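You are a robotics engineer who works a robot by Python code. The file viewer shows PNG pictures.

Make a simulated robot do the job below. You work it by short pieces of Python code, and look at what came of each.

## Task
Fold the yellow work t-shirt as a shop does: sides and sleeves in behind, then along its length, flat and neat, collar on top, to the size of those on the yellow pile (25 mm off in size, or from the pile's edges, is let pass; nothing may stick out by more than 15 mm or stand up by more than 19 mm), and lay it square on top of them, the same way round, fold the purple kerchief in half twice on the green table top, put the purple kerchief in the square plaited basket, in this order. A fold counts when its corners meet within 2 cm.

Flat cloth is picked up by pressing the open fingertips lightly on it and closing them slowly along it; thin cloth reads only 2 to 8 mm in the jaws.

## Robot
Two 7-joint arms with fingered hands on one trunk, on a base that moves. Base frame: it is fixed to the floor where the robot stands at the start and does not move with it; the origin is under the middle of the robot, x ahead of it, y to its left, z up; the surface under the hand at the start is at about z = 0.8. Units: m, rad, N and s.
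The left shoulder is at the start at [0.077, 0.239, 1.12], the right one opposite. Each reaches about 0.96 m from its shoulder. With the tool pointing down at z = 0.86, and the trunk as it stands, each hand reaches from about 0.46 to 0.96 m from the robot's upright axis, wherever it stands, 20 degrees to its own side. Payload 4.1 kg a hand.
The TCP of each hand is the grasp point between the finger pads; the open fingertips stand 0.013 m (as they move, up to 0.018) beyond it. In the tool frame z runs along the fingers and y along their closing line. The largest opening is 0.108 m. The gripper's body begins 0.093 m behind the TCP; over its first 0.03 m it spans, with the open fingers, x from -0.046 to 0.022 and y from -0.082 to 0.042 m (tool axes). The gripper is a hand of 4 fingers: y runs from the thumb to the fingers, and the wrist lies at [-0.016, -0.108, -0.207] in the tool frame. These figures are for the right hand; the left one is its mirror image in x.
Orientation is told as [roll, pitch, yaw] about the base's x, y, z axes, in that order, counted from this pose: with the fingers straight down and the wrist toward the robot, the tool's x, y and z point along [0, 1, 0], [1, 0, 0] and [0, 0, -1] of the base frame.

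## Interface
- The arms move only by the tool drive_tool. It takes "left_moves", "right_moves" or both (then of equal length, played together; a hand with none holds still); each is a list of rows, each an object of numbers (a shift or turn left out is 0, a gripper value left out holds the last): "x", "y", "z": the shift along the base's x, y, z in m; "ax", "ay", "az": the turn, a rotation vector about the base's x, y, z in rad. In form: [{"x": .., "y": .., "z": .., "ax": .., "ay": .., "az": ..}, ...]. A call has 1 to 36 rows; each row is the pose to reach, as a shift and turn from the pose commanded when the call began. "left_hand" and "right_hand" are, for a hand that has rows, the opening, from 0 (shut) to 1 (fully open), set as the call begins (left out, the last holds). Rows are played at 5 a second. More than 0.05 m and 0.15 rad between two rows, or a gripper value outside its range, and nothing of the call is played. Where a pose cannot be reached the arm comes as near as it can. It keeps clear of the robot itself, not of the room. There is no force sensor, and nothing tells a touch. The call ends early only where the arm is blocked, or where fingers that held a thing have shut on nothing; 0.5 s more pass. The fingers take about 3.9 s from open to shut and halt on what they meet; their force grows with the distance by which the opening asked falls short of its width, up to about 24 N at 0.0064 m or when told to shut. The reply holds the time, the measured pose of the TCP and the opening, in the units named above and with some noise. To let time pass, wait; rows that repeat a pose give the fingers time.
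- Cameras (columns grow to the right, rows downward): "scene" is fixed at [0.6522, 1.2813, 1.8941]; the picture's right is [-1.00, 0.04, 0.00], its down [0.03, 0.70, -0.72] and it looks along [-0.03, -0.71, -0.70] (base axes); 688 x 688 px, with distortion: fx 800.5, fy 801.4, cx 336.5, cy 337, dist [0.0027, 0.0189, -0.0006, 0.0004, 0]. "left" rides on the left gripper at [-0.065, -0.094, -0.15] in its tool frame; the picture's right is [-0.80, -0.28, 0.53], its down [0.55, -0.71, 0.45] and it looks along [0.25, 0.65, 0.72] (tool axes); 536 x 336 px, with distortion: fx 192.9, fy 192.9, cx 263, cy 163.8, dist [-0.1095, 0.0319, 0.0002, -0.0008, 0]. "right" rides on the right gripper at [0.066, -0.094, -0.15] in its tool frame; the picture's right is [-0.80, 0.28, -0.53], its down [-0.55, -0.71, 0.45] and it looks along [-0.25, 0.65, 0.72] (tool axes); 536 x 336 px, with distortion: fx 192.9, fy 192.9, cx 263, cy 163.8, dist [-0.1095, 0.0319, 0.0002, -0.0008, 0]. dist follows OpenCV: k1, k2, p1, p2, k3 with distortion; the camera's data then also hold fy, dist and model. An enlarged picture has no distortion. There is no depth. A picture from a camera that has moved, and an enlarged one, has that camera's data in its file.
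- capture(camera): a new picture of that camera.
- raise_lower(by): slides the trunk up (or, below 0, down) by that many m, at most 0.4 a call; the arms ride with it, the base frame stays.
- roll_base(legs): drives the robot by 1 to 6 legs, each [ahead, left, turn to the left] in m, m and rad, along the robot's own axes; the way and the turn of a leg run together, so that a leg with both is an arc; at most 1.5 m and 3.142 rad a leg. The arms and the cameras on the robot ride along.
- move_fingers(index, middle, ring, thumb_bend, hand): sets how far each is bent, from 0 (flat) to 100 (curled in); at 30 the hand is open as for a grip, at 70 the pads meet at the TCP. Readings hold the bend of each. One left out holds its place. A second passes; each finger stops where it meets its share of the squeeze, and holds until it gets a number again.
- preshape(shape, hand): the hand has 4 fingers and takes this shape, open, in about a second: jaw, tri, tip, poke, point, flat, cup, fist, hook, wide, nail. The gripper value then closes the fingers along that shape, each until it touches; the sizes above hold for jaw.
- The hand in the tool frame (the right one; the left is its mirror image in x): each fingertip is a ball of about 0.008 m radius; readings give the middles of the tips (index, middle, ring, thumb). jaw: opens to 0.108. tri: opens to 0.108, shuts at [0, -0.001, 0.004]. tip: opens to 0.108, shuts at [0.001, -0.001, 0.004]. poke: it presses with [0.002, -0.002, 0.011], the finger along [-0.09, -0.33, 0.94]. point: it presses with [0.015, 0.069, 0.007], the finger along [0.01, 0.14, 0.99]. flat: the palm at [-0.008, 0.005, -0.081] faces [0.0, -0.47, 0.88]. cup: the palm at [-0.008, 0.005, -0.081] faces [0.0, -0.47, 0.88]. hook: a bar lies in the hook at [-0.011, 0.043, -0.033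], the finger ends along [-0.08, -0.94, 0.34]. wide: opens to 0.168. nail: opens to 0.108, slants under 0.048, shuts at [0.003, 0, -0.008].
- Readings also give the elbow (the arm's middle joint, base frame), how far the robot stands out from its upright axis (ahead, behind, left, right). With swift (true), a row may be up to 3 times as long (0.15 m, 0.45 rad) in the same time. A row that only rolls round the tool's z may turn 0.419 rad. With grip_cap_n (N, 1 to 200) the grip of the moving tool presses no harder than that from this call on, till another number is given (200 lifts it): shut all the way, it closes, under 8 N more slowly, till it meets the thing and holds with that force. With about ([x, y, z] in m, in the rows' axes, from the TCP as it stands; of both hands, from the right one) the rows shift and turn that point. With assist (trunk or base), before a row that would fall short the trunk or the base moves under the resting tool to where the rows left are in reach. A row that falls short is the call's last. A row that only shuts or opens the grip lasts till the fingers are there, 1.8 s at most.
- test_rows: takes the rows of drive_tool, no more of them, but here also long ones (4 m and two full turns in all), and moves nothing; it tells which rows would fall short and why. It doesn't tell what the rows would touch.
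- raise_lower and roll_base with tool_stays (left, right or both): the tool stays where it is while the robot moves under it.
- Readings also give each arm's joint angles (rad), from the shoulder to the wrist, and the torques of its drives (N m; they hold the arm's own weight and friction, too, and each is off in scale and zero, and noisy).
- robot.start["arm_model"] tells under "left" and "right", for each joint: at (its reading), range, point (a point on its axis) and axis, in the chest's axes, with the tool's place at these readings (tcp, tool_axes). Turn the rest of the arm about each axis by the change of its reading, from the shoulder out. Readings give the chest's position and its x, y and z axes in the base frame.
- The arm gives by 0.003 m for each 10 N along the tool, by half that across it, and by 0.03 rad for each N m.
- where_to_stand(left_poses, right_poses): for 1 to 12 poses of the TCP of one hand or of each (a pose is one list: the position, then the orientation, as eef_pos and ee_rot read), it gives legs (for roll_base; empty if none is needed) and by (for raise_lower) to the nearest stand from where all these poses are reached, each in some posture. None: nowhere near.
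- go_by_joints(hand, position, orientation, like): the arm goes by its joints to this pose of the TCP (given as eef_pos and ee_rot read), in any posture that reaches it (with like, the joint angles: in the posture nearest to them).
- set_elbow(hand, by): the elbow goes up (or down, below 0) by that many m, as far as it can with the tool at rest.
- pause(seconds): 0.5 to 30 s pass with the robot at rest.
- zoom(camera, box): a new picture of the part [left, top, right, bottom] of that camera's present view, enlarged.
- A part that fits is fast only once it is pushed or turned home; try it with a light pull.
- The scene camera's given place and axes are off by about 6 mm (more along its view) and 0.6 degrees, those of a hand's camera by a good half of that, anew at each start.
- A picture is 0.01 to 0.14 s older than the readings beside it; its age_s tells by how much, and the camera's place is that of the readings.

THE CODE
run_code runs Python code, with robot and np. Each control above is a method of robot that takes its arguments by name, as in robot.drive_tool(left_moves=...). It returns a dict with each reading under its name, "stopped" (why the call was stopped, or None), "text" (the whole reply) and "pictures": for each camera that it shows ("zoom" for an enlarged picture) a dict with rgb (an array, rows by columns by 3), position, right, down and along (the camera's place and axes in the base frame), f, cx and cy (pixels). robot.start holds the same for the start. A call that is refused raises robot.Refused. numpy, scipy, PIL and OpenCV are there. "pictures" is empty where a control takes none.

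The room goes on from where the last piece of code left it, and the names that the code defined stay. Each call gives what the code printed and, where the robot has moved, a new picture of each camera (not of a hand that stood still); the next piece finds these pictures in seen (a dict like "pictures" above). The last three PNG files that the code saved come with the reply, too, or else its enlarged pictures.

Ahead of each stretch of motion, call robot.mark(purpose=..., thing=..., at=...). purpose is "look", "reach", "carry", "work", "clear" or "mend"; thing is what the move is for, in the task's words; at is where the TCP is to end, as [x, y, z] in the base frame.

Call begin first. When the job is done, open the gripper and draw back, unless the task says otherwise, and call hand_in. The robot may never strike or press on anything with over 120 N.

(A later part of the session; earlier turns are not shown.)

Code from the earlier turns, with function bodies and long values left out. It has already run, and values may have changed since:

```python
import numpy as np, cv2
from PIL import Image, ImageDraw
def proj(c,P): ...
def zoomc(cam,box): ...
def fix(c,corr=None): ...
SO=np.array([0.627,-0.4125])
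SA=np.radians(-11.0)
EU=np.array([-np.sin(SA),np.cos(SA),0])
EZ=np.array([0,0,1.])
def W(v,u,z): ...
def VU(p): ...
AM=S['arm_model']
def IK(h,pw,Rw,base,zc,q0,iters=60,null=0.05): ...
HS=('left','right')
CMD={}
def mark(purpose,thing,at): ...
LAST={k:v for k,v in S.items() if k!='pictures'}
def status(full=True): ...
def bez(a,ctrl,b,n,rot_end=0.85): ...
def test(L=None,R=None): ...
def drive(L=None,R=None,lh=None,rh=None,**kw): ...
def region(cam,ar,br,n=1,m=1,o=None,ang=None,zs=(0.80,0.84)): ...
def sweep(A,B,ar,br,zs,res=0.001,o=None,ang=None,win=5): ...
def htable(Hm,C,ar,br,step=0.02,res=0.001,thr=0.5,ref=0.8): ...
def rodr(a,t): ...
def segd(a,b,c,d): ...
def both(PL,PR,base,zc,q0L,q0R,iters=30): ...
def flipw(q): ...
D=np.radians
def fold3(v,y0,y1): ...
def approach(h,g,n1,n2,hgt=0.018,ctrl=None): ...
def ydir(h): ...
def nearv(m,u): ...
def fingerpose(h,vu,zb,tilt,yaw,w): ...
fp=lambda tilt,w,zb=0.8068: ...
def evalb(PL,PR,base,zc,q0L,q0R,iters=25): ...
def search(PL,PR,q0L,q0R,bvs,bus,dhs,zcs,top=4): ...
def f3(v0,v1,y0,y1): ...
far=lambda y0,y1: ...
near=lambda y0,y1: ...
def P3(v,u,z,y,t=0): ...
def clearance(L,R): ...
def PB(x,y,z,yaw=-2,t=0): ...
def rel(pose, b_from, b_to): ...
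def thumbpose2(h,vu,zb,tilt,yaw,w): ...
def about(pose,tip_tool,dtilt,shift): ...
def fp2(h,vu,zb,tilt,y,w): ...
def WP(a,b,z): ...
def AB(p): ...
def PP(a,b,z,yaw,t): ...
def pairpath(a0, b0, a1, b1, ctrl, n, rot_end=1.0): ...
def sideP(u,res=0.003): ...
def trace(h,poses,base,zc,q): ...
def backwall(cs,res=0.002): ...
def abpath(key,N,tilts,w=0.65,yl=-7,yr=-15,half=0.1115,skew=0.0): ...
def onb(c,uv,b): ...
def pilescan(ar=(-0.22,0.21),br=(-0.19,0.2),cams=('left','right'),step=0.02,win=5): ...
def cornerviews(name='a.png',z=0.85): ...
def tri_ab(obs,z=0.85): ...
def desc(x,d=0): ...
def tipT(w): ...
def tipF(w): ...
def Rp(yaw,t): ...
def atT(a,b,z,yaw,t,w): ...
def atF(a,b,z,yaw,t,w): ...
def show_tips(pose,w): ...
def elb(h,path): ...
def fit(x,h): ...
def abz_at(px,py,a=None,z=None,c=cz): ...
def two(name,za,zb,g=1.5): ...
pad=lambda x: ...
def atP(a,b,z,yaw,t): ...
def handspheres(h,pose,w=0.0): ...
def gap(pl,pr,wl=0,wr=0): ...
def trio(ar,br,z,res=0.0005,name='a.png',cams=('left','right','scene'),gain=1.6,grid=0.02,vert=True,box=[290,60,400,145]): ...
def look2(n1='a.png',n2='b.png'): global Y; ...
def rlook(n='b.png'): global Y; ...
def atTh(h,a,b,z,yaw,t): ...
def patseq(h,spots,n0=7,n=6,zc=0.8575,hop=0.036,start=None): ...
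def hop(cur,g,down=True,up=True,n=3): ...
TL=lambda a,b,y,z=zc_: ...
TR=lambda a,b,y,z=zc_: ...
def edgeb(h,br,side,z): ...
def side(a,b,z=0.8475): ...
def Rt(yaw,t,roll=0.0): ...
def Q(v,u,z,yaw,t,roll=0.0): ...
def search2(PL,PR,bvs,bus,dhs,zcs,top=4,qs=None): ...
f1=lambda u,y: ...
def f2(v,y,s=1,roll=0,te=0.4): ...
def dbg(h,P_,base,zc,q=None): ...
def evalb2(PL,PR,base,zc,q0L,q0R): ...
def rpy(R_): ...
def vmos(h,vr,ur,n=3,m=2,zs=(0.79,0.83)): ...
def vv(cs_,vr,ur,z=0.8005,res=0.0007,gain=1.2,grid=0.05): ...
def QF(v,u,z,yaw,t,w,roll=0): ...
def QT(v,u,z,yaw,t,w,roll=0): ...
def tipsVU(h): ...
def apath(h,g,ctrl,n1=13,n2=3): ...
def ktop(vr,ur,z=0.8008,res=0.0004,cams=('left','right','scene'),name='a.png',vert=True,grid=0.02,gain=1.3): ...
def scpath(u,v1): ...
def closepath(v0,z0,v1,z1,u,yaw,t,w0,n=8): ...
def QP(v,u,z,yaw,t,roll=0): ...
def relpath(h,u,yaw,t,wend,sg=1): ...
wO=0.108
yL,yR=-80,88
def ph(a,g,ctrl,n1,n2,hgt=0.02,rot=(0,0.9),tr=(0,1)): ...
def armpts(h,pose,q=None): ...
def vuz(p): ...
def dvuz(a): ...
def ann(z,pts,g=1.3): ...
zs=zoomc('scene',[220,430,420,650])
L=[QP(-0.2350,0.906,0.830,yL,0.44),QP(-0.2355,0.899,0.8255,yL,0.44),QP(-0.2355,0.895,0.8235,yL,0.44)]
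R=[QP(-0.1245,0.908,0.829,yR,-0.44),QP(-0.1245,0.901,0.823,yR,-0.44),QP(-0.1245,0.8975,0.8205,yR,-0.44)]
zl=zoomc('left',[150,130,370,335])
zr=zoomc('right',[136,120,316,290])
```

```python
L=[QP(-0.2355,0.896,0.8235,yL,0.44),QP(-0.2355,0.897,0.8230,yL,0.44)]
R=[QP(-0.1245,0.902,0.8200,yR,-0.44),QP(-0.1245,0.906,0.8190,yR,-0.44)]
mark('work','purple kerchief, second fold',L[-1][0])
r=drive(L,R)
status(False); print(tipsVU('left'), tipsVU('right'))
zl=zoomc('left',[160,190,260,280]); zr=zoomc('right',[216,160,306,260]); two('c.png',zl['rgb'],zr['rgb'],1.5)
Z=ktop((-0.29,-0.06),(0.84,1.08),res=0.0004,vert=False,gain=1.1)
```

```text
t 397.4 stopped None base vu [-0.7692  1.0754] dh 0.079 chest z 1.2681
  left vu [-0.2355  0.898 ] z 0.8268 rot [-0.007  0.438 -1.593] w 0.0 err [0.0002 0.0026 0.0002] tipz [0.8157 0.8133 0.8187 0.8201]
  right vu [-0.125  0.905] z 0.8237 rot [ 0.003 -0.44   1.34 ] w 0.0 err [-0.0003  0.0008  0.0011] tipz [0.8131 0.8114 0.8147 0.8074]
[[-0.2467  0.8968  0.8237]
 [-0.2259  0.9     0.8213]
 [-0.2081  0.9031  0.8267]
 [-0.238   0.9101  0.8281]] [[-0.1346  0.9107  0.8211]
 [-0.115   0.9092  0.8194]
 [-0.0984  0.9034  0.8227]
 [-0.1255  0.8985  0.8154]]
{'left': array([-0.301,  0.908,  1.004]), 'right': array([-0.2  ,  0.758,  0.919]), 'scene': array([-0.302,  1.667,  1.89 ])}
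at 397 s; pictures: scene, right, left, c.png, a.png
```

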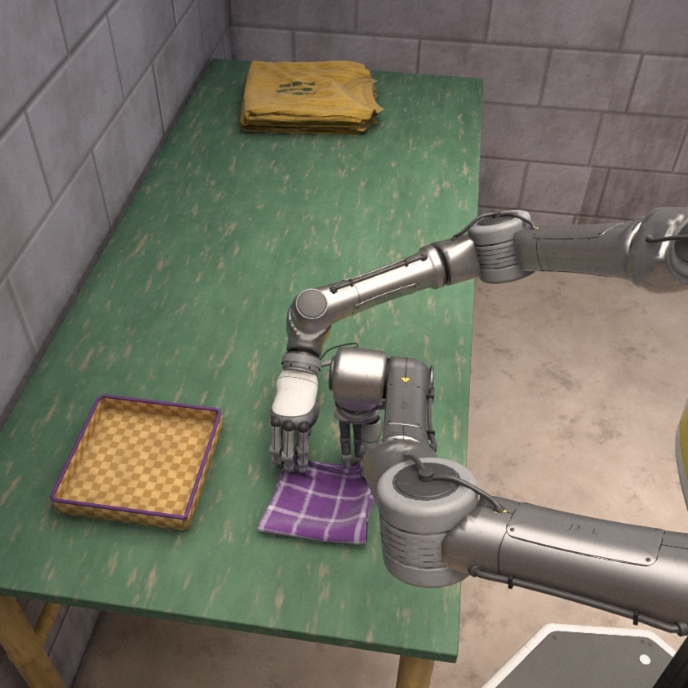

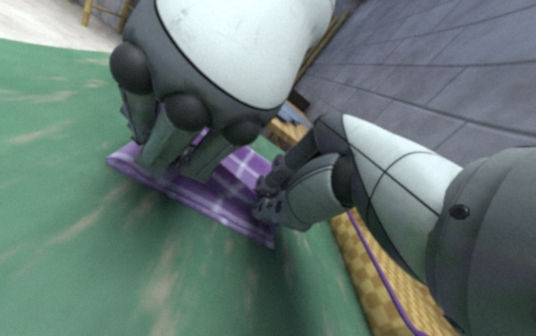

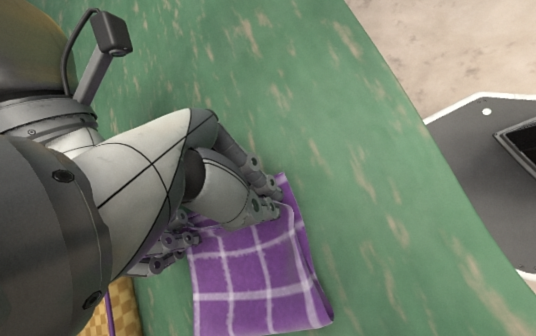

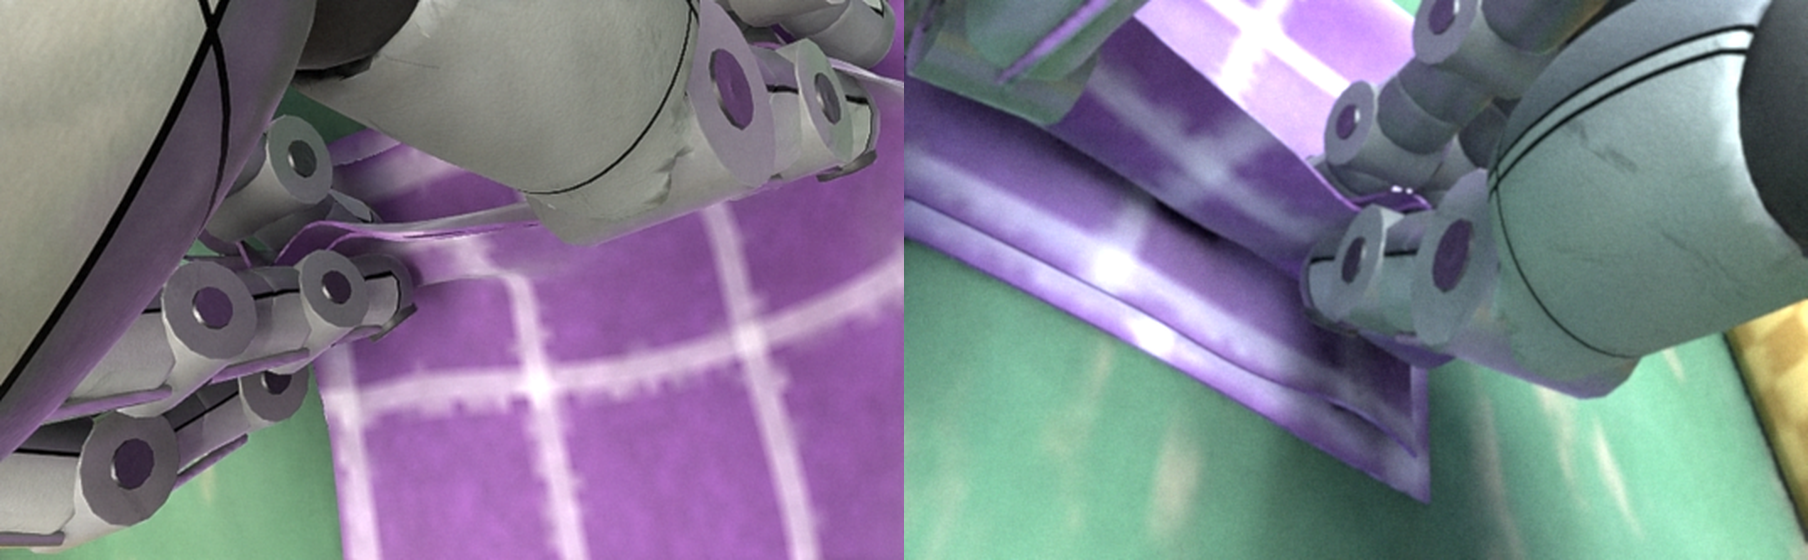

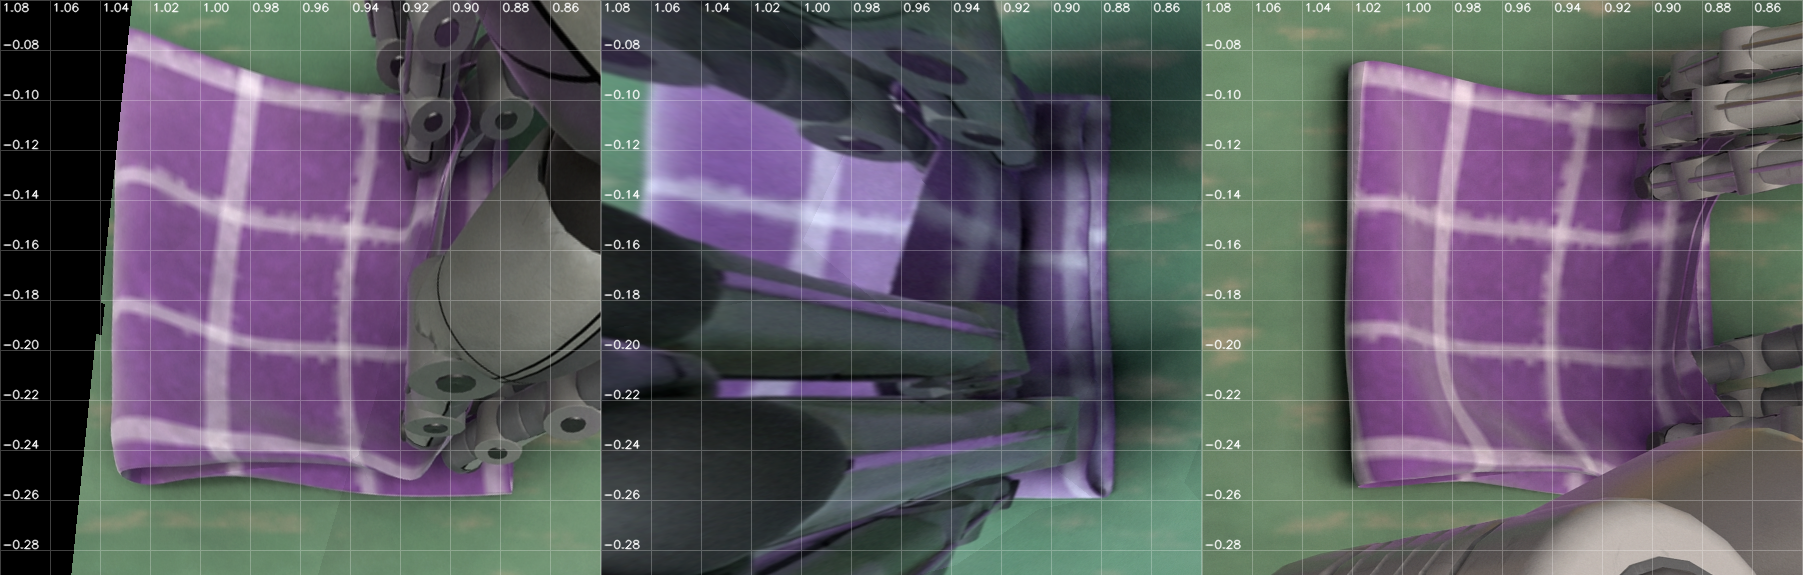

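```python
pF=CMD['left'][0]+CMD['left'][1]@tipF(0); pT=CMD['right'][0]+CMD['right'][1]@tipT(0)
print(vuz(pF),vuz(pT))
L=[];R=[]
for i in range(1,9):
    w=min(0.045,0.0056*i)
    L.append(QF(VU(pF)[0],VU(pF)[1]-0.0042*i,pF[2]+0.0015+0.0001*i,yL,0.44,w))
    R.append(QT(VU(pT)[0],VU(pT)[1]-0.0044*i,pT[2]+0.0015+0.0001*i,yR,-0.44,w))
for k,(du,dz) in enumerate([(-0.004,0.008),(-0.006,0.020),(-0.005,0.036)]):
    L.append((L[7][0]+du*EU+dz*EZ,Rt(yL,0.44-0.04*(k+1)))); R.append((R[7][0]+du*EU+dz*EZ,Rt(yR,-0.44+0.04*(k+1))))
print([float(gap(a,b,0.045,0.045)[0]) for a,b in zip(L,R)])
ok=test(L,R)
if ok:
    mark('clear','purple kerchief',L[-1][0])
    r=drive(L,R,0.045/0.108,0.045/0.108)
    status(False)
    zl=zoomc('left',[150,130,370,335]); zr=zoomc('right',[136,120,316,290]); two('c.png',zl['rgb'],zr['rgb'],1.3)
    Z=ktop((-0.29,-0.06),(0.83,1.07),res=0.0004,vert=False,gain=1.1)
```

```text
[-0.234  0.89   0.82 ] [-0.125  0.898  0.816]
[0.025, 0.025, 0.026, 0.026, 0.027, 0.027, 0.028, 0.029, 0.029, 0.03, 0.031]
L steps [0.016 0.04 ]
R steps [0.016 0.04 ]
every row is in reach
t 400.2 stopped None base vu [-0.7692  1.0754] dh 0.079 chest z 1.268
  left vu [-0.2397  0.8788] z 0.8750 rot [-0.002  0.321 -1.592] w 0.0432 err [-0.0005  0.0023  0.0005] tipz [0.8539 0.8532 0.8576 0.8739]
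  right vu [-0.1234  0.8844] z 0.8710 rot [ 0.    -0.326  1.342] w 0.0435 err [ 0.0004 -0.      0.0005] tipz [0.8687 0.8689 0.8719 0.8502]
{'left': array([-0.309,  0.909,  1.048]), 'right': array([-0.199,  0.749,  0.983]), 'scene': array([-0.302,  1.667,  1.89 ])}
at 400 s; pictures: scene, right, left, c.png, a.png
```

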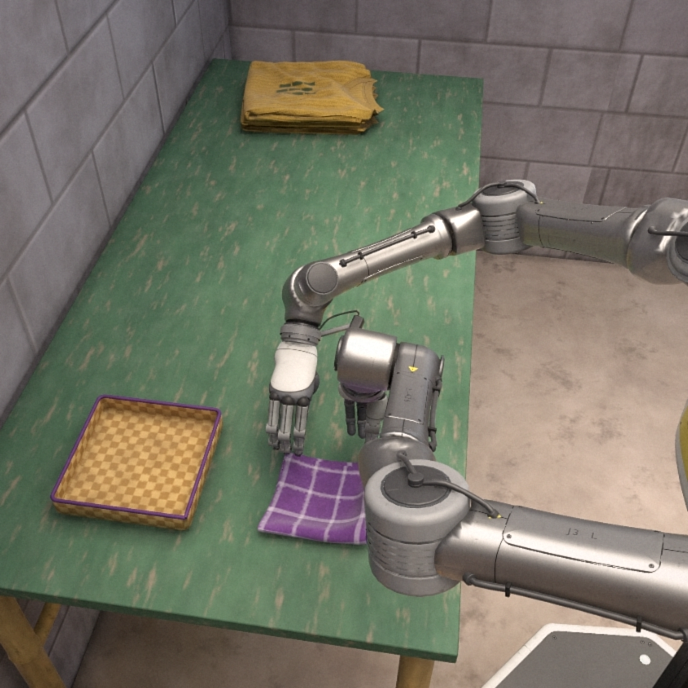

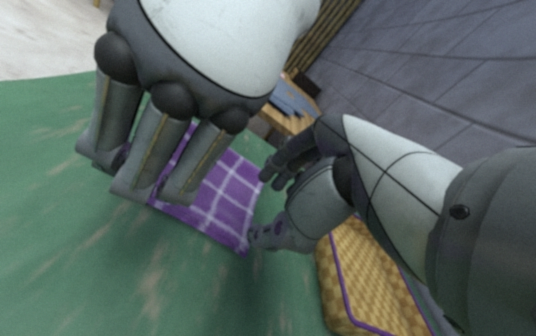

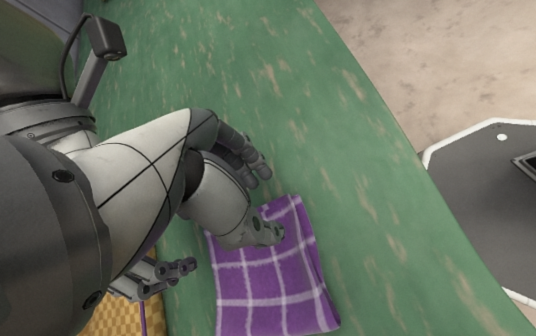

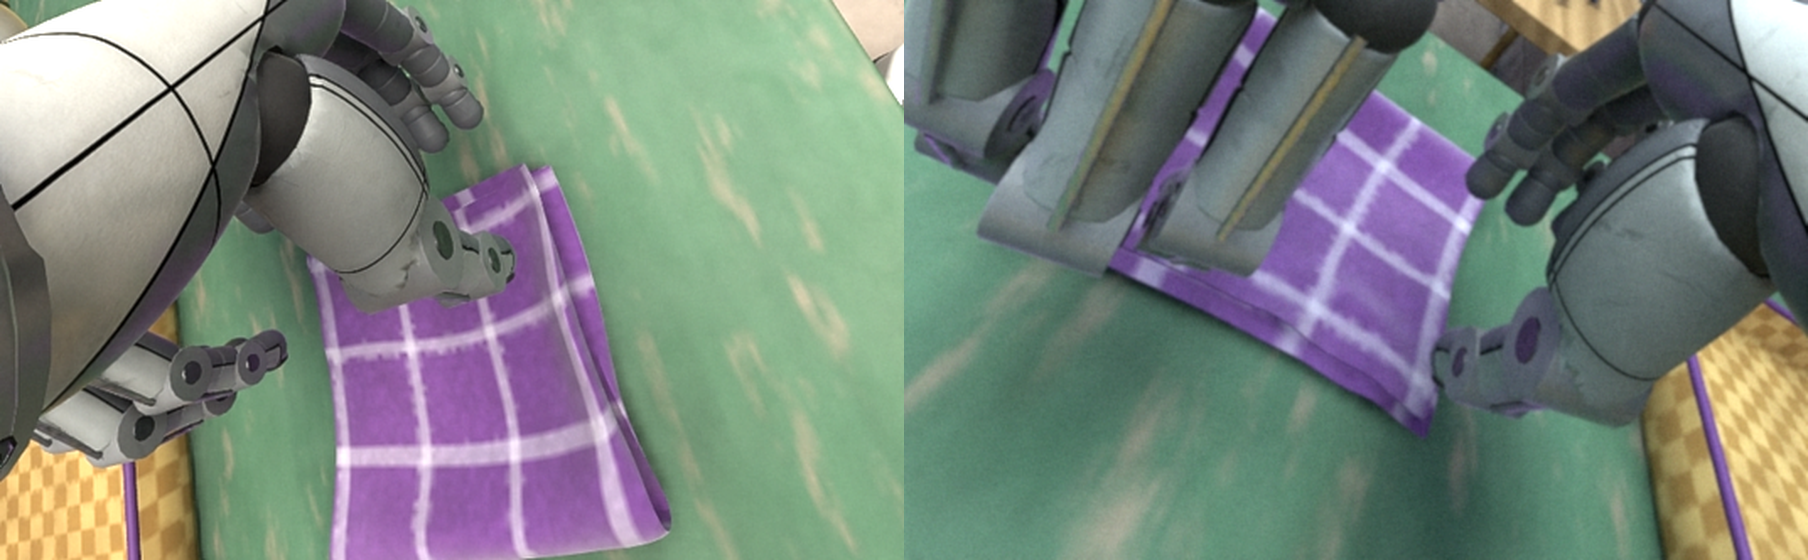

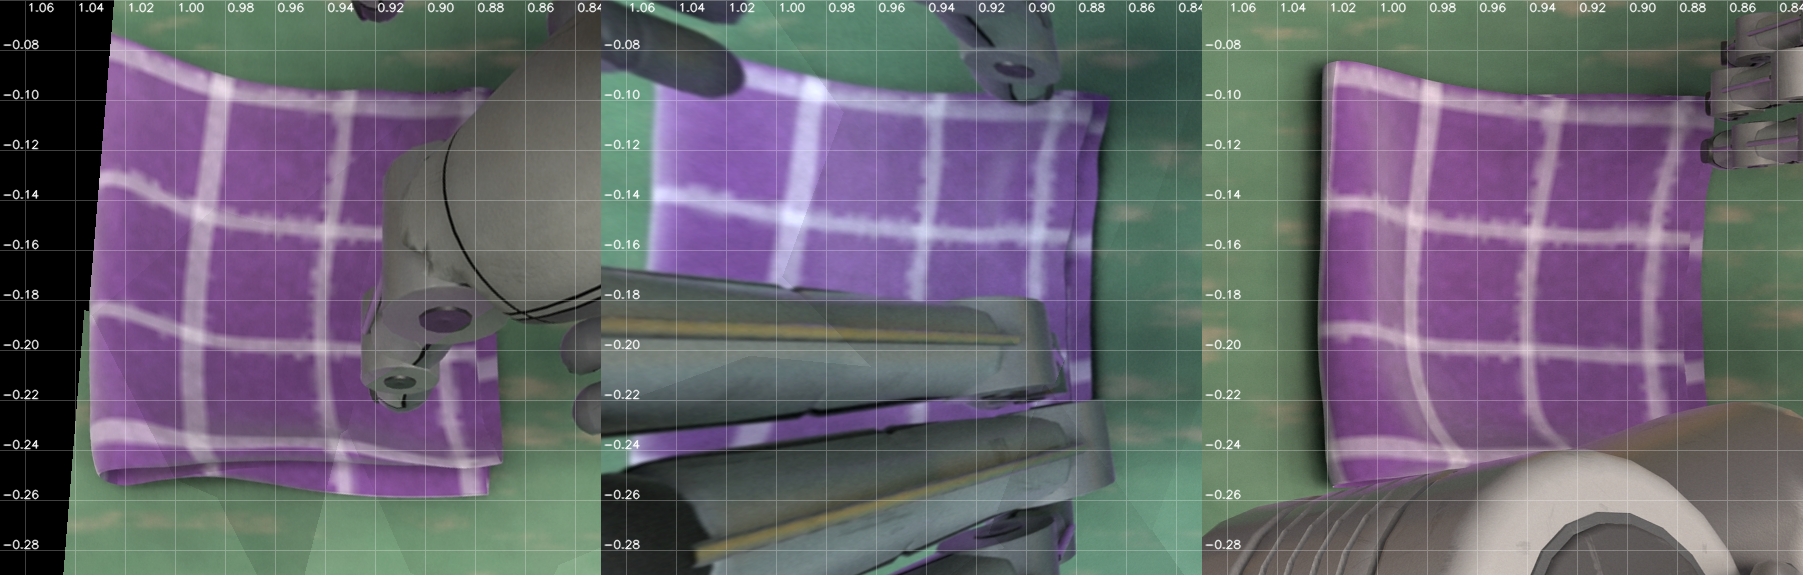

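```python
def zat(cam,P,half,asp=None):
    c=fix(dict(robot.capture(camera=cam)['pictures'][cam],cam=cam)); uv=proj(c,P)[0]
    H_,W_=c['rgb'].shape[:2]; hx=half*W_/H_
    x0=np.clip(uv[0]-hx,0,W_-2*hx); y0=np.clip(uv[1]-half,0,H_-2*half)
    return zoomc(cam,[x0,y0,x0+2*hx,y0+2*half])
Pc=W(-0.103,0.876,0.804)
zr=zat('right',Pc,28); zl=zat('left',Pc,28); zs=zat('scene',Pc,57)
Image.fromarray(np.clip(zr['rgb']*1.5,0,255).astype(np.uint8)).resize((1072,672),Image.LANCZOS).save('a.png')
Image.fromarray(np.clip(zl['rgb']*1.4,0,255).astype(np.uint8)).resize((1072,672),Image.LANCZOS).save('b.png')
Image.fromarray(zs['rgb']).save('c.png')
print(zr['rgb'].shape)
```

```text
(332, 536, 3)
at 400 s; pictures: a.png, b.png, c.png
```

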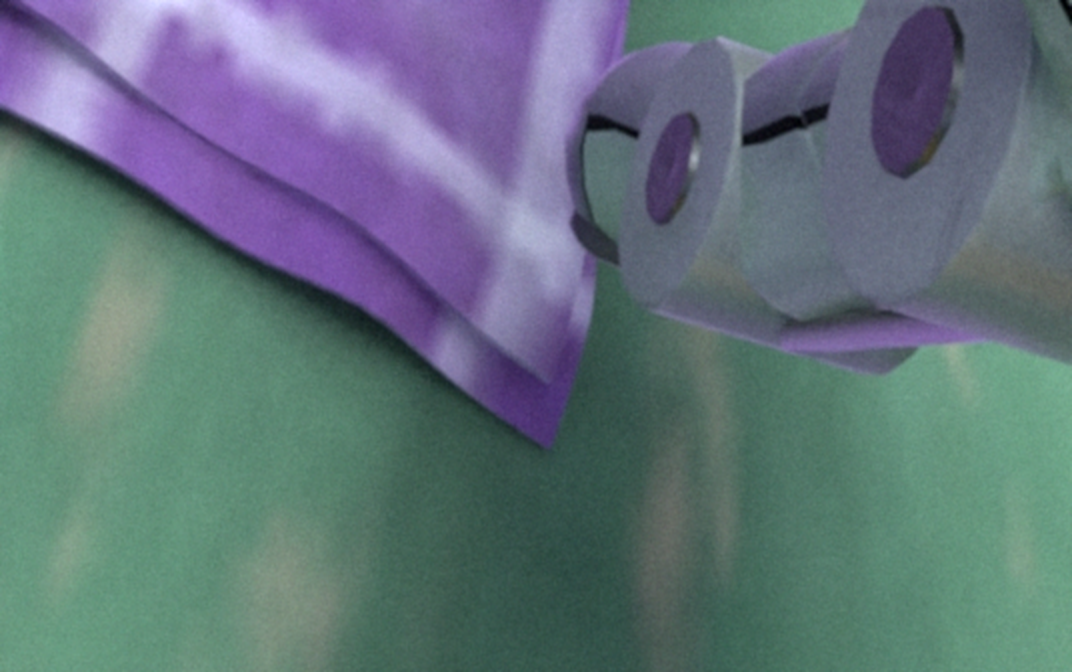

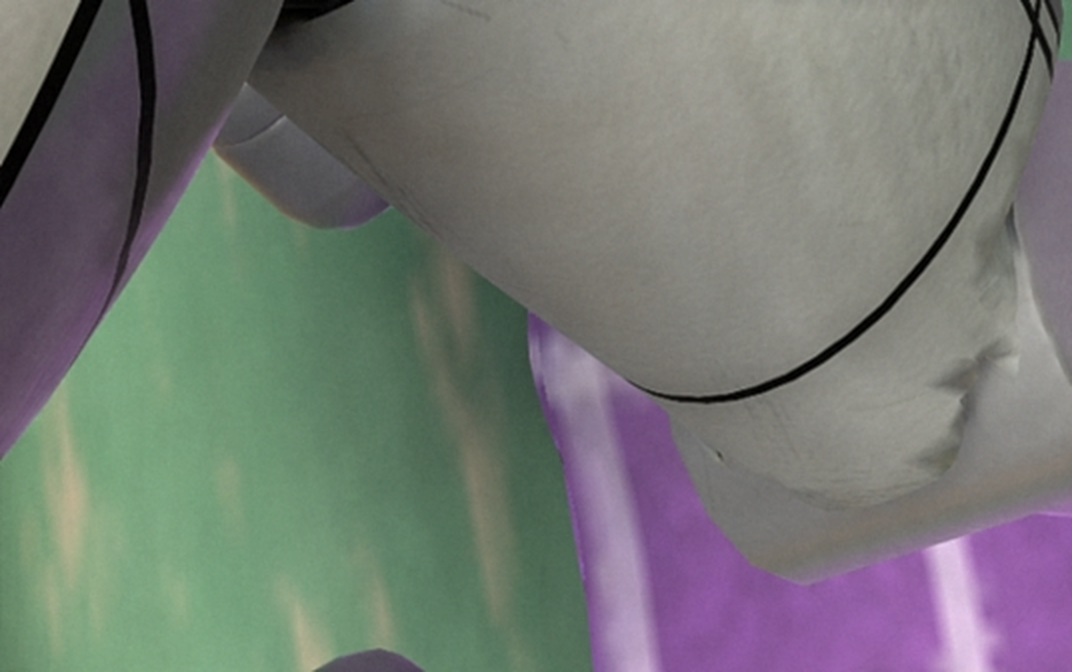

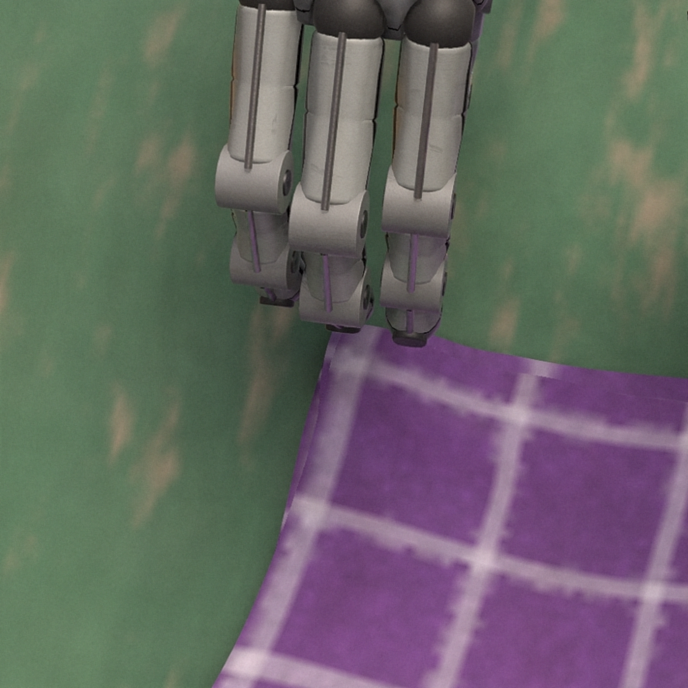

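```python
vr=(-0.26,-0.08); ur=(0.86,1.04)
Hm,C=sweep(Z['left'],Z['scene'],vr,ur,np.arange(0.798,0.832,0.001),win=4); htable(Hm,C,vr,ur,step=0.01,thr=0.55)
Hm,C=sweep(Z['left'],Z['right'],vr,ur,np.arange(0.798,0.832,0.001),win=4); htable(Hm,C,vr,ur,step=0.01,thr=0.55)
Zb=region('scene',(-0.02,0.29),(0.77,1.09),2,2,o=SO,ang=SA,zs=(0.79,0.85))
Image.fromarray(np.hstack([vv(Zb,(-0.02,0.29),(0.77,1.09),z,0.0004,1.05,0.02) for z in (0.803,0.837)])).save('a.png')
b=LAST['robot x, y, heading']; print({h:vuz(armpts(h,CMD[h])[1][1]) for h in HS}); print(np.round(AM['right']['range'],2))
print({k:v for k,v in LAST.items() if 'stand' in k or 'out' in k})
```

```text
1035 1025 1015 1005  995  985  975  965  955  945  935  925  915  905  895  885  875  865
  -85    .    .    .    9    7    3    3    2    4    4    4    1    1    1    0    1    1    2
  -95    .    6   11   10    7    5    4    4    4    4    4    5    5    4    4    5    5    2
 -105    .    7    5   11    7    5    4    4    5    5    5    6    6    5    6    6    7    .
 -115    .    7    7   20    5    5    4    4    5    5    4    5    6    5    6    6   26    .
 -125    .    8   24   22    5    5    4    4    4    4    4    4    5    .    .    6    .    .
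 -135   -2    .   25   22    6    5    4    3    3    3    3    3    3    .   18    3    .    .
 -145   -2    9   16   12    6    4    4    3    3    3    3    3    3    .   18    .    .   -2
 -155   -2    9    9   12    6    4    4    3    3    3    3    3    4    .   12    .    .    .
 -165   -2   10    9   24    7    5    4    3    3    3    3    3    4    .    .    .    .    .
 -175   -2   11   25    .    8    5    4    3    3    3    3    3    .    .    .    .    .    .
 -185   -1   11   18   11    8    5    5    3    3    3    3    1    .    .    .    .    .   25
 -195    0    0   18   17    9    6    4    3    3    3    3    2    .   22   19    .    4   25
 -205    1   14   16   17   10    8    4    4    3    3    3    3    .   22   22    4    4    4
 -215    2   15   16   17   12    9    8    5    3    3    3    3    .   25    4    4    4    4
 -225    3   16   19   19    9   12   12   15    4    4    4    4    .    .    4    5    5   16
 -235    5   19   24   24   18   18   18   20   17    7    6   13    9   14    .    .    8   18
 -245    6   19   24   25   24   22   23   21   17    .   27   31   23   26    .    .    .    .
 -255    7    4    .   25   22   30    .   22    .    .    .    .    .    .    .    .    .   28
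      1035 1025 1015 1005  995  985  975  965  955  945  935  925  915  905  895  885  875  865
  -85    .    .    .   13    5    3    3    2    1    0    2   11   -1    0    1   -1    1    2
  -95    .    .    .   15    6    5    4    3    3    4    4    5    8    .    .    0    4    .
 -105    .    .    .    .    6    5    5    4    4    4    5    5    6    5    6    5    5    .
 -115    .   19   19   31    5    5    5    5    5    5    5    5    5    5    7    7    .    0
 -125    .   19   20   22    5    5    3    4    4    4    4    4    4    .    .    9    .    1
 -135    .   18   19   14    5    5    4    3    4    4    4    4    4   14   15    9    .    4
 -145    .   17   18   14    8    4    3    3    3    3    3    3    3    .    0   10    .    6
 -155    .   18   19   13    7    5    3    3    3    3    3    3    3    1    1    .    .    8
 -165    .   18   19    7    7    5    4    3    3    3    3    3    4    .    .    .    .    8
 -175    .    .    .    .    8    5    .    .    .    3    3    4    .    .    .    .   23    1
 -185    .    .    .    8    .    .    .   17    .    .    3    .    .    .   19    .    .    .
 -195    .    .    .    .    .    .    9    8    .    .    .    .    .    .    .    .    .    .
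 -205    3   16   28    .    .    .    9    9    9    .    .    .   16   11    .    4    5    .
 -215    3   16   26    .    .    .    .    .    .    .    .    .    .    .    .    5    5    2
 -225    .    .    9    4    .    .    .    .    .    .    .    .    .    .    .    .    .    1
 -235    .    9    7   -2    .    .   12    9    .    .    .   -1    .    .    .    .   22   -1
 -245    .    8    6    3   30    .   13    .    .    .    .    .    .    .    .    .    .    0
 -255   -2    3    4   -2    4    1    .    .    .   31    .    .    .    .    .    .    .   -2
{'left': array([-0.694,  1.314,  1.287]), 'right': array([-0.665,  0.844,  1.273])}
[[-1.15  2.97]
 [-0.4   2.57]
 [-2.57  2.57]
 [ 0.03  2.51]
 [-2.86  2.86]
 [-2.01  2.01]
 [-3.    3.  ]]
{'stands out': [0.67, 0.29, 0.31, 0.6], "left joints allow a turn about the tool's z of": [0.698, -1.396], "right joints allow a turn about the tool's z of": [0.524, -2.269]}
at 400 s; pictures: a.png
```

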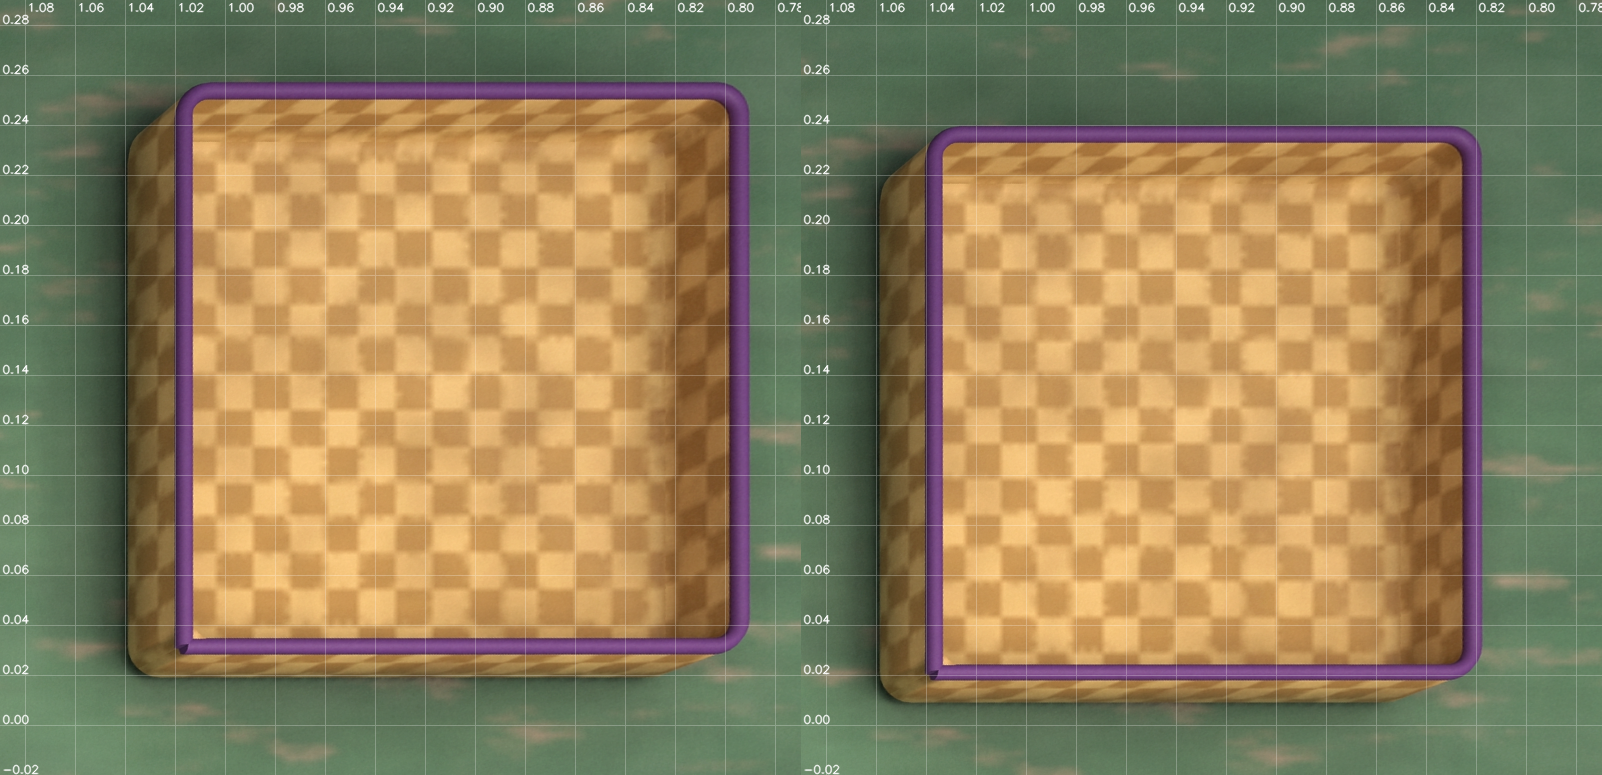

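```python
def rotvu(p,deg): a=D(deg); return np.array([p[0]*np.cos(a)-p[1]*np.sin(a),p[0]*np.sin(a)+p[1]*np.cos(a)])
def chain(h,path,base=None,zc=None,q=None,verbose=True,names=None):
    b=LAST['robot x, y, heading'] if base is None else base; zc=LAST['chest position'][2] if zc is None else zc
    q=np.array(LAST[h+'_joint angles']) if q is None else q; out=[]
    for k,(p,Rm) in enumerate(path):
        q,e,pts=IK(h,p,Rm,b,zc,q,iters=50,null=0.02); out.append((e,q.copy()))
        if verbose: print(k,np.round(q,2),np.round(e,4),'elbow',vuz(pts[3]),'wrist',vuz(pts[5]))
    return out
def plan(uK,ys=45):
    d=np.array([np.cos(D(ys)),np.sin(D(ys))]); P=[]
    P.append(QT(-0.112,1.004,0.816,100,-0.1,0.108)); P.append(Q(-0.166,0.950,0.814,135,-0.02)); P.append(Q(-0.25,(0.95+uK+0.067)/2,0.814,80,-0.02)); P.append(Q(-0.349,uK+0.067,0.814,45,-0.02))
    P.append(QT(-0.44,uK-0.015,0.78,ys,-0.65,0.05)); P.append(QT(-0.412,uK+0.013,0.775,ys,-0.65,0.05))
    p0=np.array([-0.404,uK+0.02])
    for s,z,t in [(0,0.815,-0.65),(0.02,0.865,-0.55),(0.075,0.935,-0.38),(0.145,0.99,-0.22),(0.21,1.05,-0.15)]:
        P.append(QP(*(p0+s*d),z,ys,t))
    P+=[QP(0.0,1.05,1.07,45,-0.2),QP(0.185,0.985,1.06,45,-0.3),QP(0.185,0.985,1.01,45,-0.3),QP(0.13,0.93,0.93,45,-0.4),QP(0.075,0.875,0.825,45,-0.5)]
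    return P
for uK in (0.80,0.97):
    print(uK); chain('right',plan(uK))
```

```text
0.8
0 [ 0.91  0.58 -1.01  1.37  1.69 -1.03 -1.01] 0.0 elbow [-0.344  0.728  1.095] wrist [-0.084  0.941  1.02 ]
1 [ 0.93  0.69 -1.06  1.35  1.84 -1.42 -1.61] 0.0 elbow [-0.346  0.695  1.118] wrist [-0.075  0.882  1.019]
2 [ 0.57  1.08 -1.05  2.04  1.27 -0.74 -0.41] 0.0 elbow [-0.473  0.549  1.118] wrist [-0.253  0.795  1.019]
3 [ 0.01  1.1  -0.84  2.34  0.36 -0.81  0.5 ] 0.0 elbow [-0.626  0.514  1.074] wrist [-0.417  0.776  1.019]
4 [-0.62  0.98 -0.47  2.03  0.08  0.33  0.34] 0.0 elbow [-0.824  0.533  1.085] wrist [-0.561  0.641  0.902]
5 [-0.53  0.93 -0.52  2.03  0.06  0.24  0.37] 0.0 elbow [-0.803  0.543  1.057] wrist [-0.533  0.669  0.897]
6 [-0.59  0.97 -0.47  2.08  0.04  0.25  0.4 ] 0.0 elbow [-0.815  0.534  1.077] wrist [-0.544  0.657  0.917]
7 [-0.56  1.07 -0.45  2.26 -0.07  0.01  0.61] 0.0 elbow [-0.791  0.511  1.102] wrist [-0.521  0.679  0.988]
8 [-0.16  1.36 -0.71  2.47 -0.12 -0.39  1.  ] 0.0 elbow [-0.661  0.471  1.167] wrist [-0.466  0.735  1.091]
9 [ 0.6   1.43 -1.18  2.48  0.25 -0.71  1.06] 0.0547 elbow [-0.521  0.49   1.228] wrist [-0.375  0.789  1.16 ]
10 [ 1.    1.32 -1.24  2.48  0.64 -0.89  1.03] 0.0311 elbow [-0.44   0.532  1.261] wrist [-0.326  0.853  1.239]
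11 [ 1.3   0.88 -1.27  1.68  1.11 -0.71  0.55] 0.0 elbow [-0.317  0.673  1.261] wrist [-0.093  0.934  1.255]
12 [ 1.44  0.36 -0.71  0.28  1.63 -0.86 -0.8 ] 0.0147 elbow [-0.275  0.868  1.264] wrist [0.067 0.86  1.225]
13 [ 1.38  0.34 -0.69  0.28  1.64 -0.81 -0.85] 0.0221 elbow [-0.277  0.868  1.237] wrist [0.061 0.863 1.173]
14 [ 2.94 -0.37 -0.86  0.06  1.8  -1.98 -2.97] 1.2781 elbow [-0.664  1.185  1.504] wrist [-0.568  1.439  1.715]
15 [ 2.94 -0.37 -0.82  0.06  1.9  -1.98 -2.97] 1.3377 elbow [-0.665  1.184  1.505] wrist [-0.565  1.443  1.708]
0.97
0 [ 0.91  0.58 -1.01  1.37  1.69 -1.03 -1.01] 0.0 elbow [-0.344  0.728  1.095] wrist [-0.084  0.941  1.02 ]
1 [ 0.93  0.69 -1.06  1.35  1.84 -1.42 -1.61] 0.0 elbow [-0.346  0.695  1.118] wrist [-0.075  0.882  1.019]
2 [ 0.62  0.9  -1.1   2.03  1.07 -0.8  -0.19] 0.0 elbow [-0.44   0.599  1.081] wrist [-0.253  0.88   1.019]
3 [ 0.23  0.65 -1.06  2.28  0.15 -1.2   0.61] 0.0 elbow [-0.558  0.644  0.961] wrist [-0.417  0.946  1.019]
4 [-0.5   0.64 -0.67  2.09 -0.48  0.    0.64] 0.0 elbow [-0.827  0.626  0.984] wrist [-0.561  0.811  0.902]
5 [-0.4   0.6  -0.73  2.04 -0.51 -0.06  0.69] 0.0 elbow [-0.793  0.639  0.961] wrist [-0.533  0.839  0.897]
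6 [-0.43  0.66 -0.72  2.11 -0.56 -0.08  0.75] 0.0 elbow [-0.801  0.621  0.976] wrist [-0.544  0.827  0.917]
7 [-0.18  0.85 -0.94  2.3  -0.55 -0.46  0.94] 0.0 elbow [-0.704  0.569  0.998] wrist [-0.521  0.849  0.988]
8 [ 0.35  0.9  -1.22  2.48 -0.2  -1.01  0.99] 0.0177 elbow [-0.526  0.579  1.03 ] wrist [-0.46   0.905  1.083]
9 [ 0.76  0.78 -1.2   2.48  0.26 -1.3   1.05] 0.0066 elbow [-0.397  0.647  1.081] wrist [-0.394  0.974  1.17 ]
10 [ 1.06  0.72 -1.17  2.37  0.58 -1.34  1.11] 0.0 elbow [-0.326  0.698  1.161] wrist [-0.342  1.029  1.242]
11 [ 1.2   0.83 -1.1   1.67  1.08 -0.82  0.47] 0.0 elbow [-0.319  0.677  1.226] wrist [-0.093  0.934  1.255]
12 [ 1.47  0.34 -0.69  0.2   1.64 -0.87 -0.85] 0.016 elbow [-0.275  0.879  1.272] wrist [0.065 0.861 1.224]
13 [ 1.4   0.32 -0.67  0.2   1.65 -0.82 -0.9 ] 0.0237 elbow [-0.277  0.879  1.245] wrist [0.059 0.863 1.173]
14 [ 2.94 -0.37 -0.84  0.06  1.82 -1.98 -2.97] 1.2804 elbow [-0.665  1.185  1.505] wrist [-0.567  1.44   1.714]
15 [ 2.94 -0.37 -0.8   0.06  1.92 -1.97 -2.97] 1.3421 elbow [-0.666  1.184  1.506] wrist [-0.565  1.444  1.707]
at 400 s; pictures: none, as the robot has not moved
```

```python
def plan2(uK,ys=45):
    d=np.array([np.cos(D(ys)),np.sin(D(ys))]); P=[]
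    p0=np.array([-0.404,uK+0.02])
    for s,z,t in [(0,0.875,-0.65),(0.025,0.905,-0.55),(0.06,0.935,-0.45),(0.10,0.965,-0.38),(0.145,0.995,-0.33),(0.20,1.04,-0.3)]:
        P.append(QP(*(p0+s*d),z,ys,t))
    P+=[QP(-0.1,1.10,1.07,40,-0.35),QP(0.05,1.03,1.07,35,-0.45),QP(0.175,0.985,1.06,30,-0.55),QP(0.175,0.985,1.01,30,-0.55),QP(0.13,0.93,0.93,38,-0.5),QP(0.075,0.875,0.825,45,-0.5),QP(0.05,0.85,0.85,45,-0.5)]
    return P
for uK in (0.95,0.99):
    o=chain('right',plan(uK)[:7],verbose=False); print(uK,np.round(o[-1][1],2),o[-1][0])
    chain('right',plan2(uK),zc=1.335,q=o[-1][1])
```

```text
0.95 [-0.46  0.69 -0.68  2.12 -0.49 -0.04  0.71] 1.4054333127324753e-08
0 [-0.46  0.68 -0.67  2.09 -0.53 -0.02  0.74] 0.0 elbow [-0.808  0.615  1.051] wrist [-0.544  0.807  0.977]
1 [-0.25  0.83 -0.86  2.22 -0.55 -0.33  0.92] 0.0 elbow [-0.727  0.574  1.063] wrist [-0.518  0.833  1.028]
2 [ 0.06  0.91 -1.09  2.33 -0.41 -0.66  0.99] 0.0 elbow [-0.62   0.561  1.079] wrist [-0.484  0.867  1.078]
3 [ 0.32  0.89 -1.21  2.39 -0.22 -0.88  1.  ] 0.0 elbow [-0.535  0.579  1.092] wrist [-0.448  0.903  1.121]
4 [ 0.52  0.83 -1.23  2.39 -0.04 -1.03  1.01] 0.0 elbow [-0.467  0.611  1.107] wrist [-0.411  0.94   1.16 ]
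5 [ 0.73  0.75 -1.21  2.35  0.17 -1.15  1.03] 0.0 elbow [-0.401  0.653  1.136] wrist [-0.368  0.983  1.21 ]
6 [ 0.89  0.76 -1.09  1.98  0.39 -0.9   0.94] 0.0 elbow [-0.36   0.668  1.184] wrist [-0.223  0.976  1.231]
7 [ 0.96  0.75 -1.05  1.54  0.53 -0.55  0.77] 0.0 elbow [-0.346  0.677  1.202] wrist [-0.096  0.908  1.213]
8 [ 1.11  0.6  -1.16  0.96  0.8  -0.2   0.56] 0.0 elbow [-0.309  0.747  1.226] wrist [0.008 0.87  1.183]
9 [ 1.08  0.53 -1.19  0.84  0.83 -0.1   0.5 ] 0.0 elbow [-0.311  0.768  1.205] wrist [0.008 0.87  1.133]
10 [ 1.12  0.62 -1.72  0.81  1.    0.28  0.66] 0.0 elbow [-0.315  0.736  1.217] wrist [-0.014  0.796  1.063]
11 [ 1.03  0.42 -2.53  0.39  1.51  0.81  0.79] 0.0025 elbow [-0.34   0.779  1.145] wrist [-0.055  0.726  0.96 ]
12 [ 1.01  0.74 -1.9   0.87  1.06  0.56  0.56] 0.0 elbow [-0.346  0.683  1.196] wrist [-0.077  0.7    0.983]
0.99 [-0.4   0.63 -0.76  2.1  -0.62 -0.12  0.8 ] 1.1132477904121722e-08
0 [-0.41  0.62 -0.75  2.07 -0.66 -0.09  0.83] 0.0 elbow [-0.795  0.634  1.032] wrist [-0.544  0.847  0.977]
1 [-0.16  0.77 -0.98  2.21 -0.61 -0.44  0.96] 0.0 elbow [-0.7    0.593  1.043] wrist [-0.518  0.873  1.028]
2 [ 0.13  0.8  -1.16  2.32 -0.41 -0.76  0.97] 0.0 elbow [-0.599  0.593  1.053] wrist [-0.484  0.907  1.078]
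3 [ 0.34  0.76 -1.22  2.36 -0.21 -0.98  0.95] 0.0 elbow [-0.522  0.62   1.061] wrist [-0.448  0.943  1.121]
4 [ 0.52  0.68 -1.21  2.35 -0.03 -1.13  0.95] 0.0 elbow [-0.459  0.657  1.075] wrist [-0.411  0.98   1.16 ]
5 [ 0.72  0.61 -1.17  2.29  0.17 -1.23  0.97] 0.0 elbow [-0.395  0.701  1.106] wrist [-0.368  1.023  1.21 ]
6 [ 0.84  0.72 -1.02  1.98  0.41 -0.93  0.86] 0.0 elbow [-0.367  0.675  1.165] wrist [-0.223  0.976  1.231]
7 [ 0.92  0.72 -0.98  1.55  0.55 -0.59  0.69] 0.0 elbow [-0.35   0.682  1.189] wrist [-0.096  0.908  1.213]
8 [ 1.09  0.59 -1.09  0.97  0.84 -0.24  0.46] 0.0 elbow [-0.311  0.749  1.219] wrist [0.008 0.87  1.183]
9 [ 1.07  0.52 -1.13  0.85  0.89 -0.14  0.39] 0.0 elbow [-0.313  0.769  1.201] wrist [0.008 0.87  1.133]
10 [ 1.14  0.63 -1.76  0.82  1.08  0.28  0.62] 0.0 elbow [-0.313  0.737  1.222] wrist [-0.014  0.796  1.063]
11 [ 1.03  0.42 -2.53  0.39  1.51  0.81  0.79] 0.0025 elbow [-0.34   0.779  1.145] wrist [-0.055  0.726  0.96 ]
12 [ 1.01  0.74 -1.9   0.87  1.06  0.56  0.56] 0.0 elbow [-0.346  0.683  1.196] wrist [-0.077  0.7    0.983]
at 400 s; pictures: none, as the robot has not moved
```

```python
restL=Q(-0.27,1.40,0.96,-20,-0.3)
L=bez(CMD['left'],[W(-0.27,1.0,0.95),W(-0.29,1.25,0.98)],restL,16,rot_end=0.95)
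gS=QT(-0.129,1.003,0.8160,100,-0.10,wO)
R=ph(CMD['right'],gS,[W(-0.125,0.97,0.885),W(-0.135,1.06,0.87)],13,3,hgt=0.020)
R+=[QT(-0.129,1.003+0.00425*i,0.8160-0.0001*i,100,-0.10,wO) for i in (1,2,3,4)]
L+=[L[-1]]*(len(R)-len(L))
print([float(gap(a,b,0.045,wO)[0]) for a,b in zip(L,R)]); clearance(L,R)
for i,p in enumerate(R,1):
    w=min(wO,0.045+0.0056*i); print(vuz(p[0]+p[1]@tipT(w)),vuz(p[0]+p[1]@tipF(w)))
print(test(L,R)); elb('left',L)
```

```text
[0.034, 0.038, 0.043, 0.047, 0.05, 0.051, 0.06, 0.074, 0.096, 0.121, 0.146, 0.173, 0.201, 0.229, 0.251, 0.266, 0.263, 0.259, 0.255, 0.251]
clearance [0.11 0.11 0.11 0.11 0.12 0.12 0.13 0.14 0.16 0.19 0.22 0.25 0.27 0.3  0.32 0.34 0.33 0.33 0.32 0.32]
[-0.125  0.867  0.86 ] [-0.123  0.931  0.879]
[-0.125  0.881  0.861] [-0.125  0.95   0.881]
[-0.125  0.897  0.863] [-0.126  0.972  0.882]
[-0.125  0.914  0.863] [-0.128  0.995  0.883]
[-0.126  0.932  0.863] [-0.13   1.019  0.882]
[-0.126  0.95   0.861] [-0.133  1.042  0.88 ]
[-0.127  0.965  0.859] [-0.136  1.064  0.876]
[-0.127  0.979  0.856] [-0.139  1.082  0.872]
[-0.128  0.989  0.852] [-0.142  1.098  0.867]
[-0.128  0.995  0.848] [-0.145  1.11   0.862]
[-0.128  0.999  0.844] [-0.148  1.119  0.856]
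[-0.128  1.002  0.84 ] [-0.15   1.123  0.851]
[-0.129  1.003  0.836] [-0.15   1.125  0.847]
[-0.129  1.003  0.827] [-0.15   1.125  0.838]
[-0.129  1.003  0.82 ] [-0.15   1.125  0.831]
[-0.129  1.003  0.816] [-0.15   1.125  0.827]
[-0.129  1.007  0.816] [-0.15   1.129  0.827]
[-0.129  1.011  0.816] [-0.15   1.133  0.827]
[-0.129  1.016  0.816] [-0.15   1.137  0.827]
[-0.129  1.02   0.816] [-0.15   1.142  0.827]
L steps [0.046 0.095]
R steps [0.021 0.028]
every row is in reach
True
left 0 [ 1.45  0.1  -1.6   1.48  1.29 -0.92  0.32] 0.0 elbow [-0.3224  1.2541] 1.213 wrist [-0.2389  0.9361] 1.112
left 3 [ 1.39  0.37 -1.61  1.87  0.96 -0.95  0.71] 0.0 elbow [-0.3195  1.361 ] 1.217 wrist [-0.2802  1.0295] 1.139
left 6 [ 1.22  0.72 -1.56  2.22  0.62 -1.03  0.98] 0.0 elbow [-0.3673  1.4986] 1.204 wrist [-0.3313  1.1623] 1.157
left 9 [ 0.98  1.1  -1.48  2.42  0.34 -0.96  1.1 ] 0.0 elbow [-0.4784  1.6228] 1.203 wrist [-0.378   1.3012] 1.157
left 12 [ 0.7   1.38 -1.32  2.39  0.08 -0.72  1.28] 0.0 elbow [-0.5913  1.6823] 1.226 wrist [-0.4091  1.4097] 1.142
left 15 [ 0.5   1.49 -1.18  2.29 -0.09 -0.53  1.47] 0.0 elbow [-0.6439  1.696 ] 1.239 wrist [-0.4191  1.4716] 1.126
left 18 [ 0.5   1.49 -1.17  2.29 -0.09 -0.53  1.47] 0.0 elbow [-0.644  1.696] 1.239 wrist [-0.4191  1.4716] 1.126
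left 19 [ 0.5   1.49 -1.17  2.29 -0.09 -0.53  1.47] 0.0 elbow [-0.644  1.696] 1.239 wrist [-0.4191  1.4716] 1.126
at 400 s; pictures: scene
```

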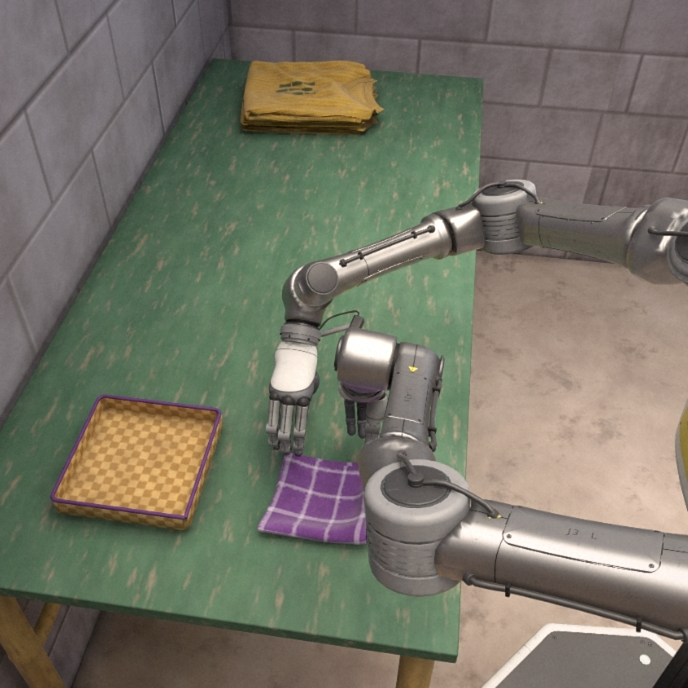

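```python
mark('work','purple kerchief, smooth the second fold',R[-1][0])
r=drive(L,R,None,1)
status(False); print(tipsVU('right'))
Z=ktop((-0.29,-0.06),(0.83,1.07),res=0.0004,vert=False,gain=1.1,cams=('right','scene'))
zs=zat('scene',W(-0.11,0.89,0.804),57); Image.fromarray(zs['rgb']).save('c.png')
```

```text
t 405.5 stopped None base vu [-0.7692  1.0754] dh 0.079 chest z 1.2695
  left vu [-0.2702  1.4025] z 0.9606 rot [-0.002 -0.302 -0.545] w 0.0432 err [0.0003 0.0025 0.0006] tipz [0.9581 0.9573 0.9619 0.9405]
  right vu [-0.1396  1.0818] z 0.8256 rot [ 0.002 -0.101  1.553] w 0.105 err [0.0003 0.0013 0.0008] tipz [0.8201 0.8195 0.8239 0.8102]
[[-0.1585  1.1412  0.8281]
 [-0.1418  1.1446  0.8275]
 [-0.1224  1.1481  0.8319]
 [-0.1222  1.0236  0.8182]]
{'right': array([-0.19 ,  0.962,  0.965]), 'scene': array([-0.302,  1.667,  1.89 ])}
at 406 s; pictures: scene, right, left, a.png, c.png
```

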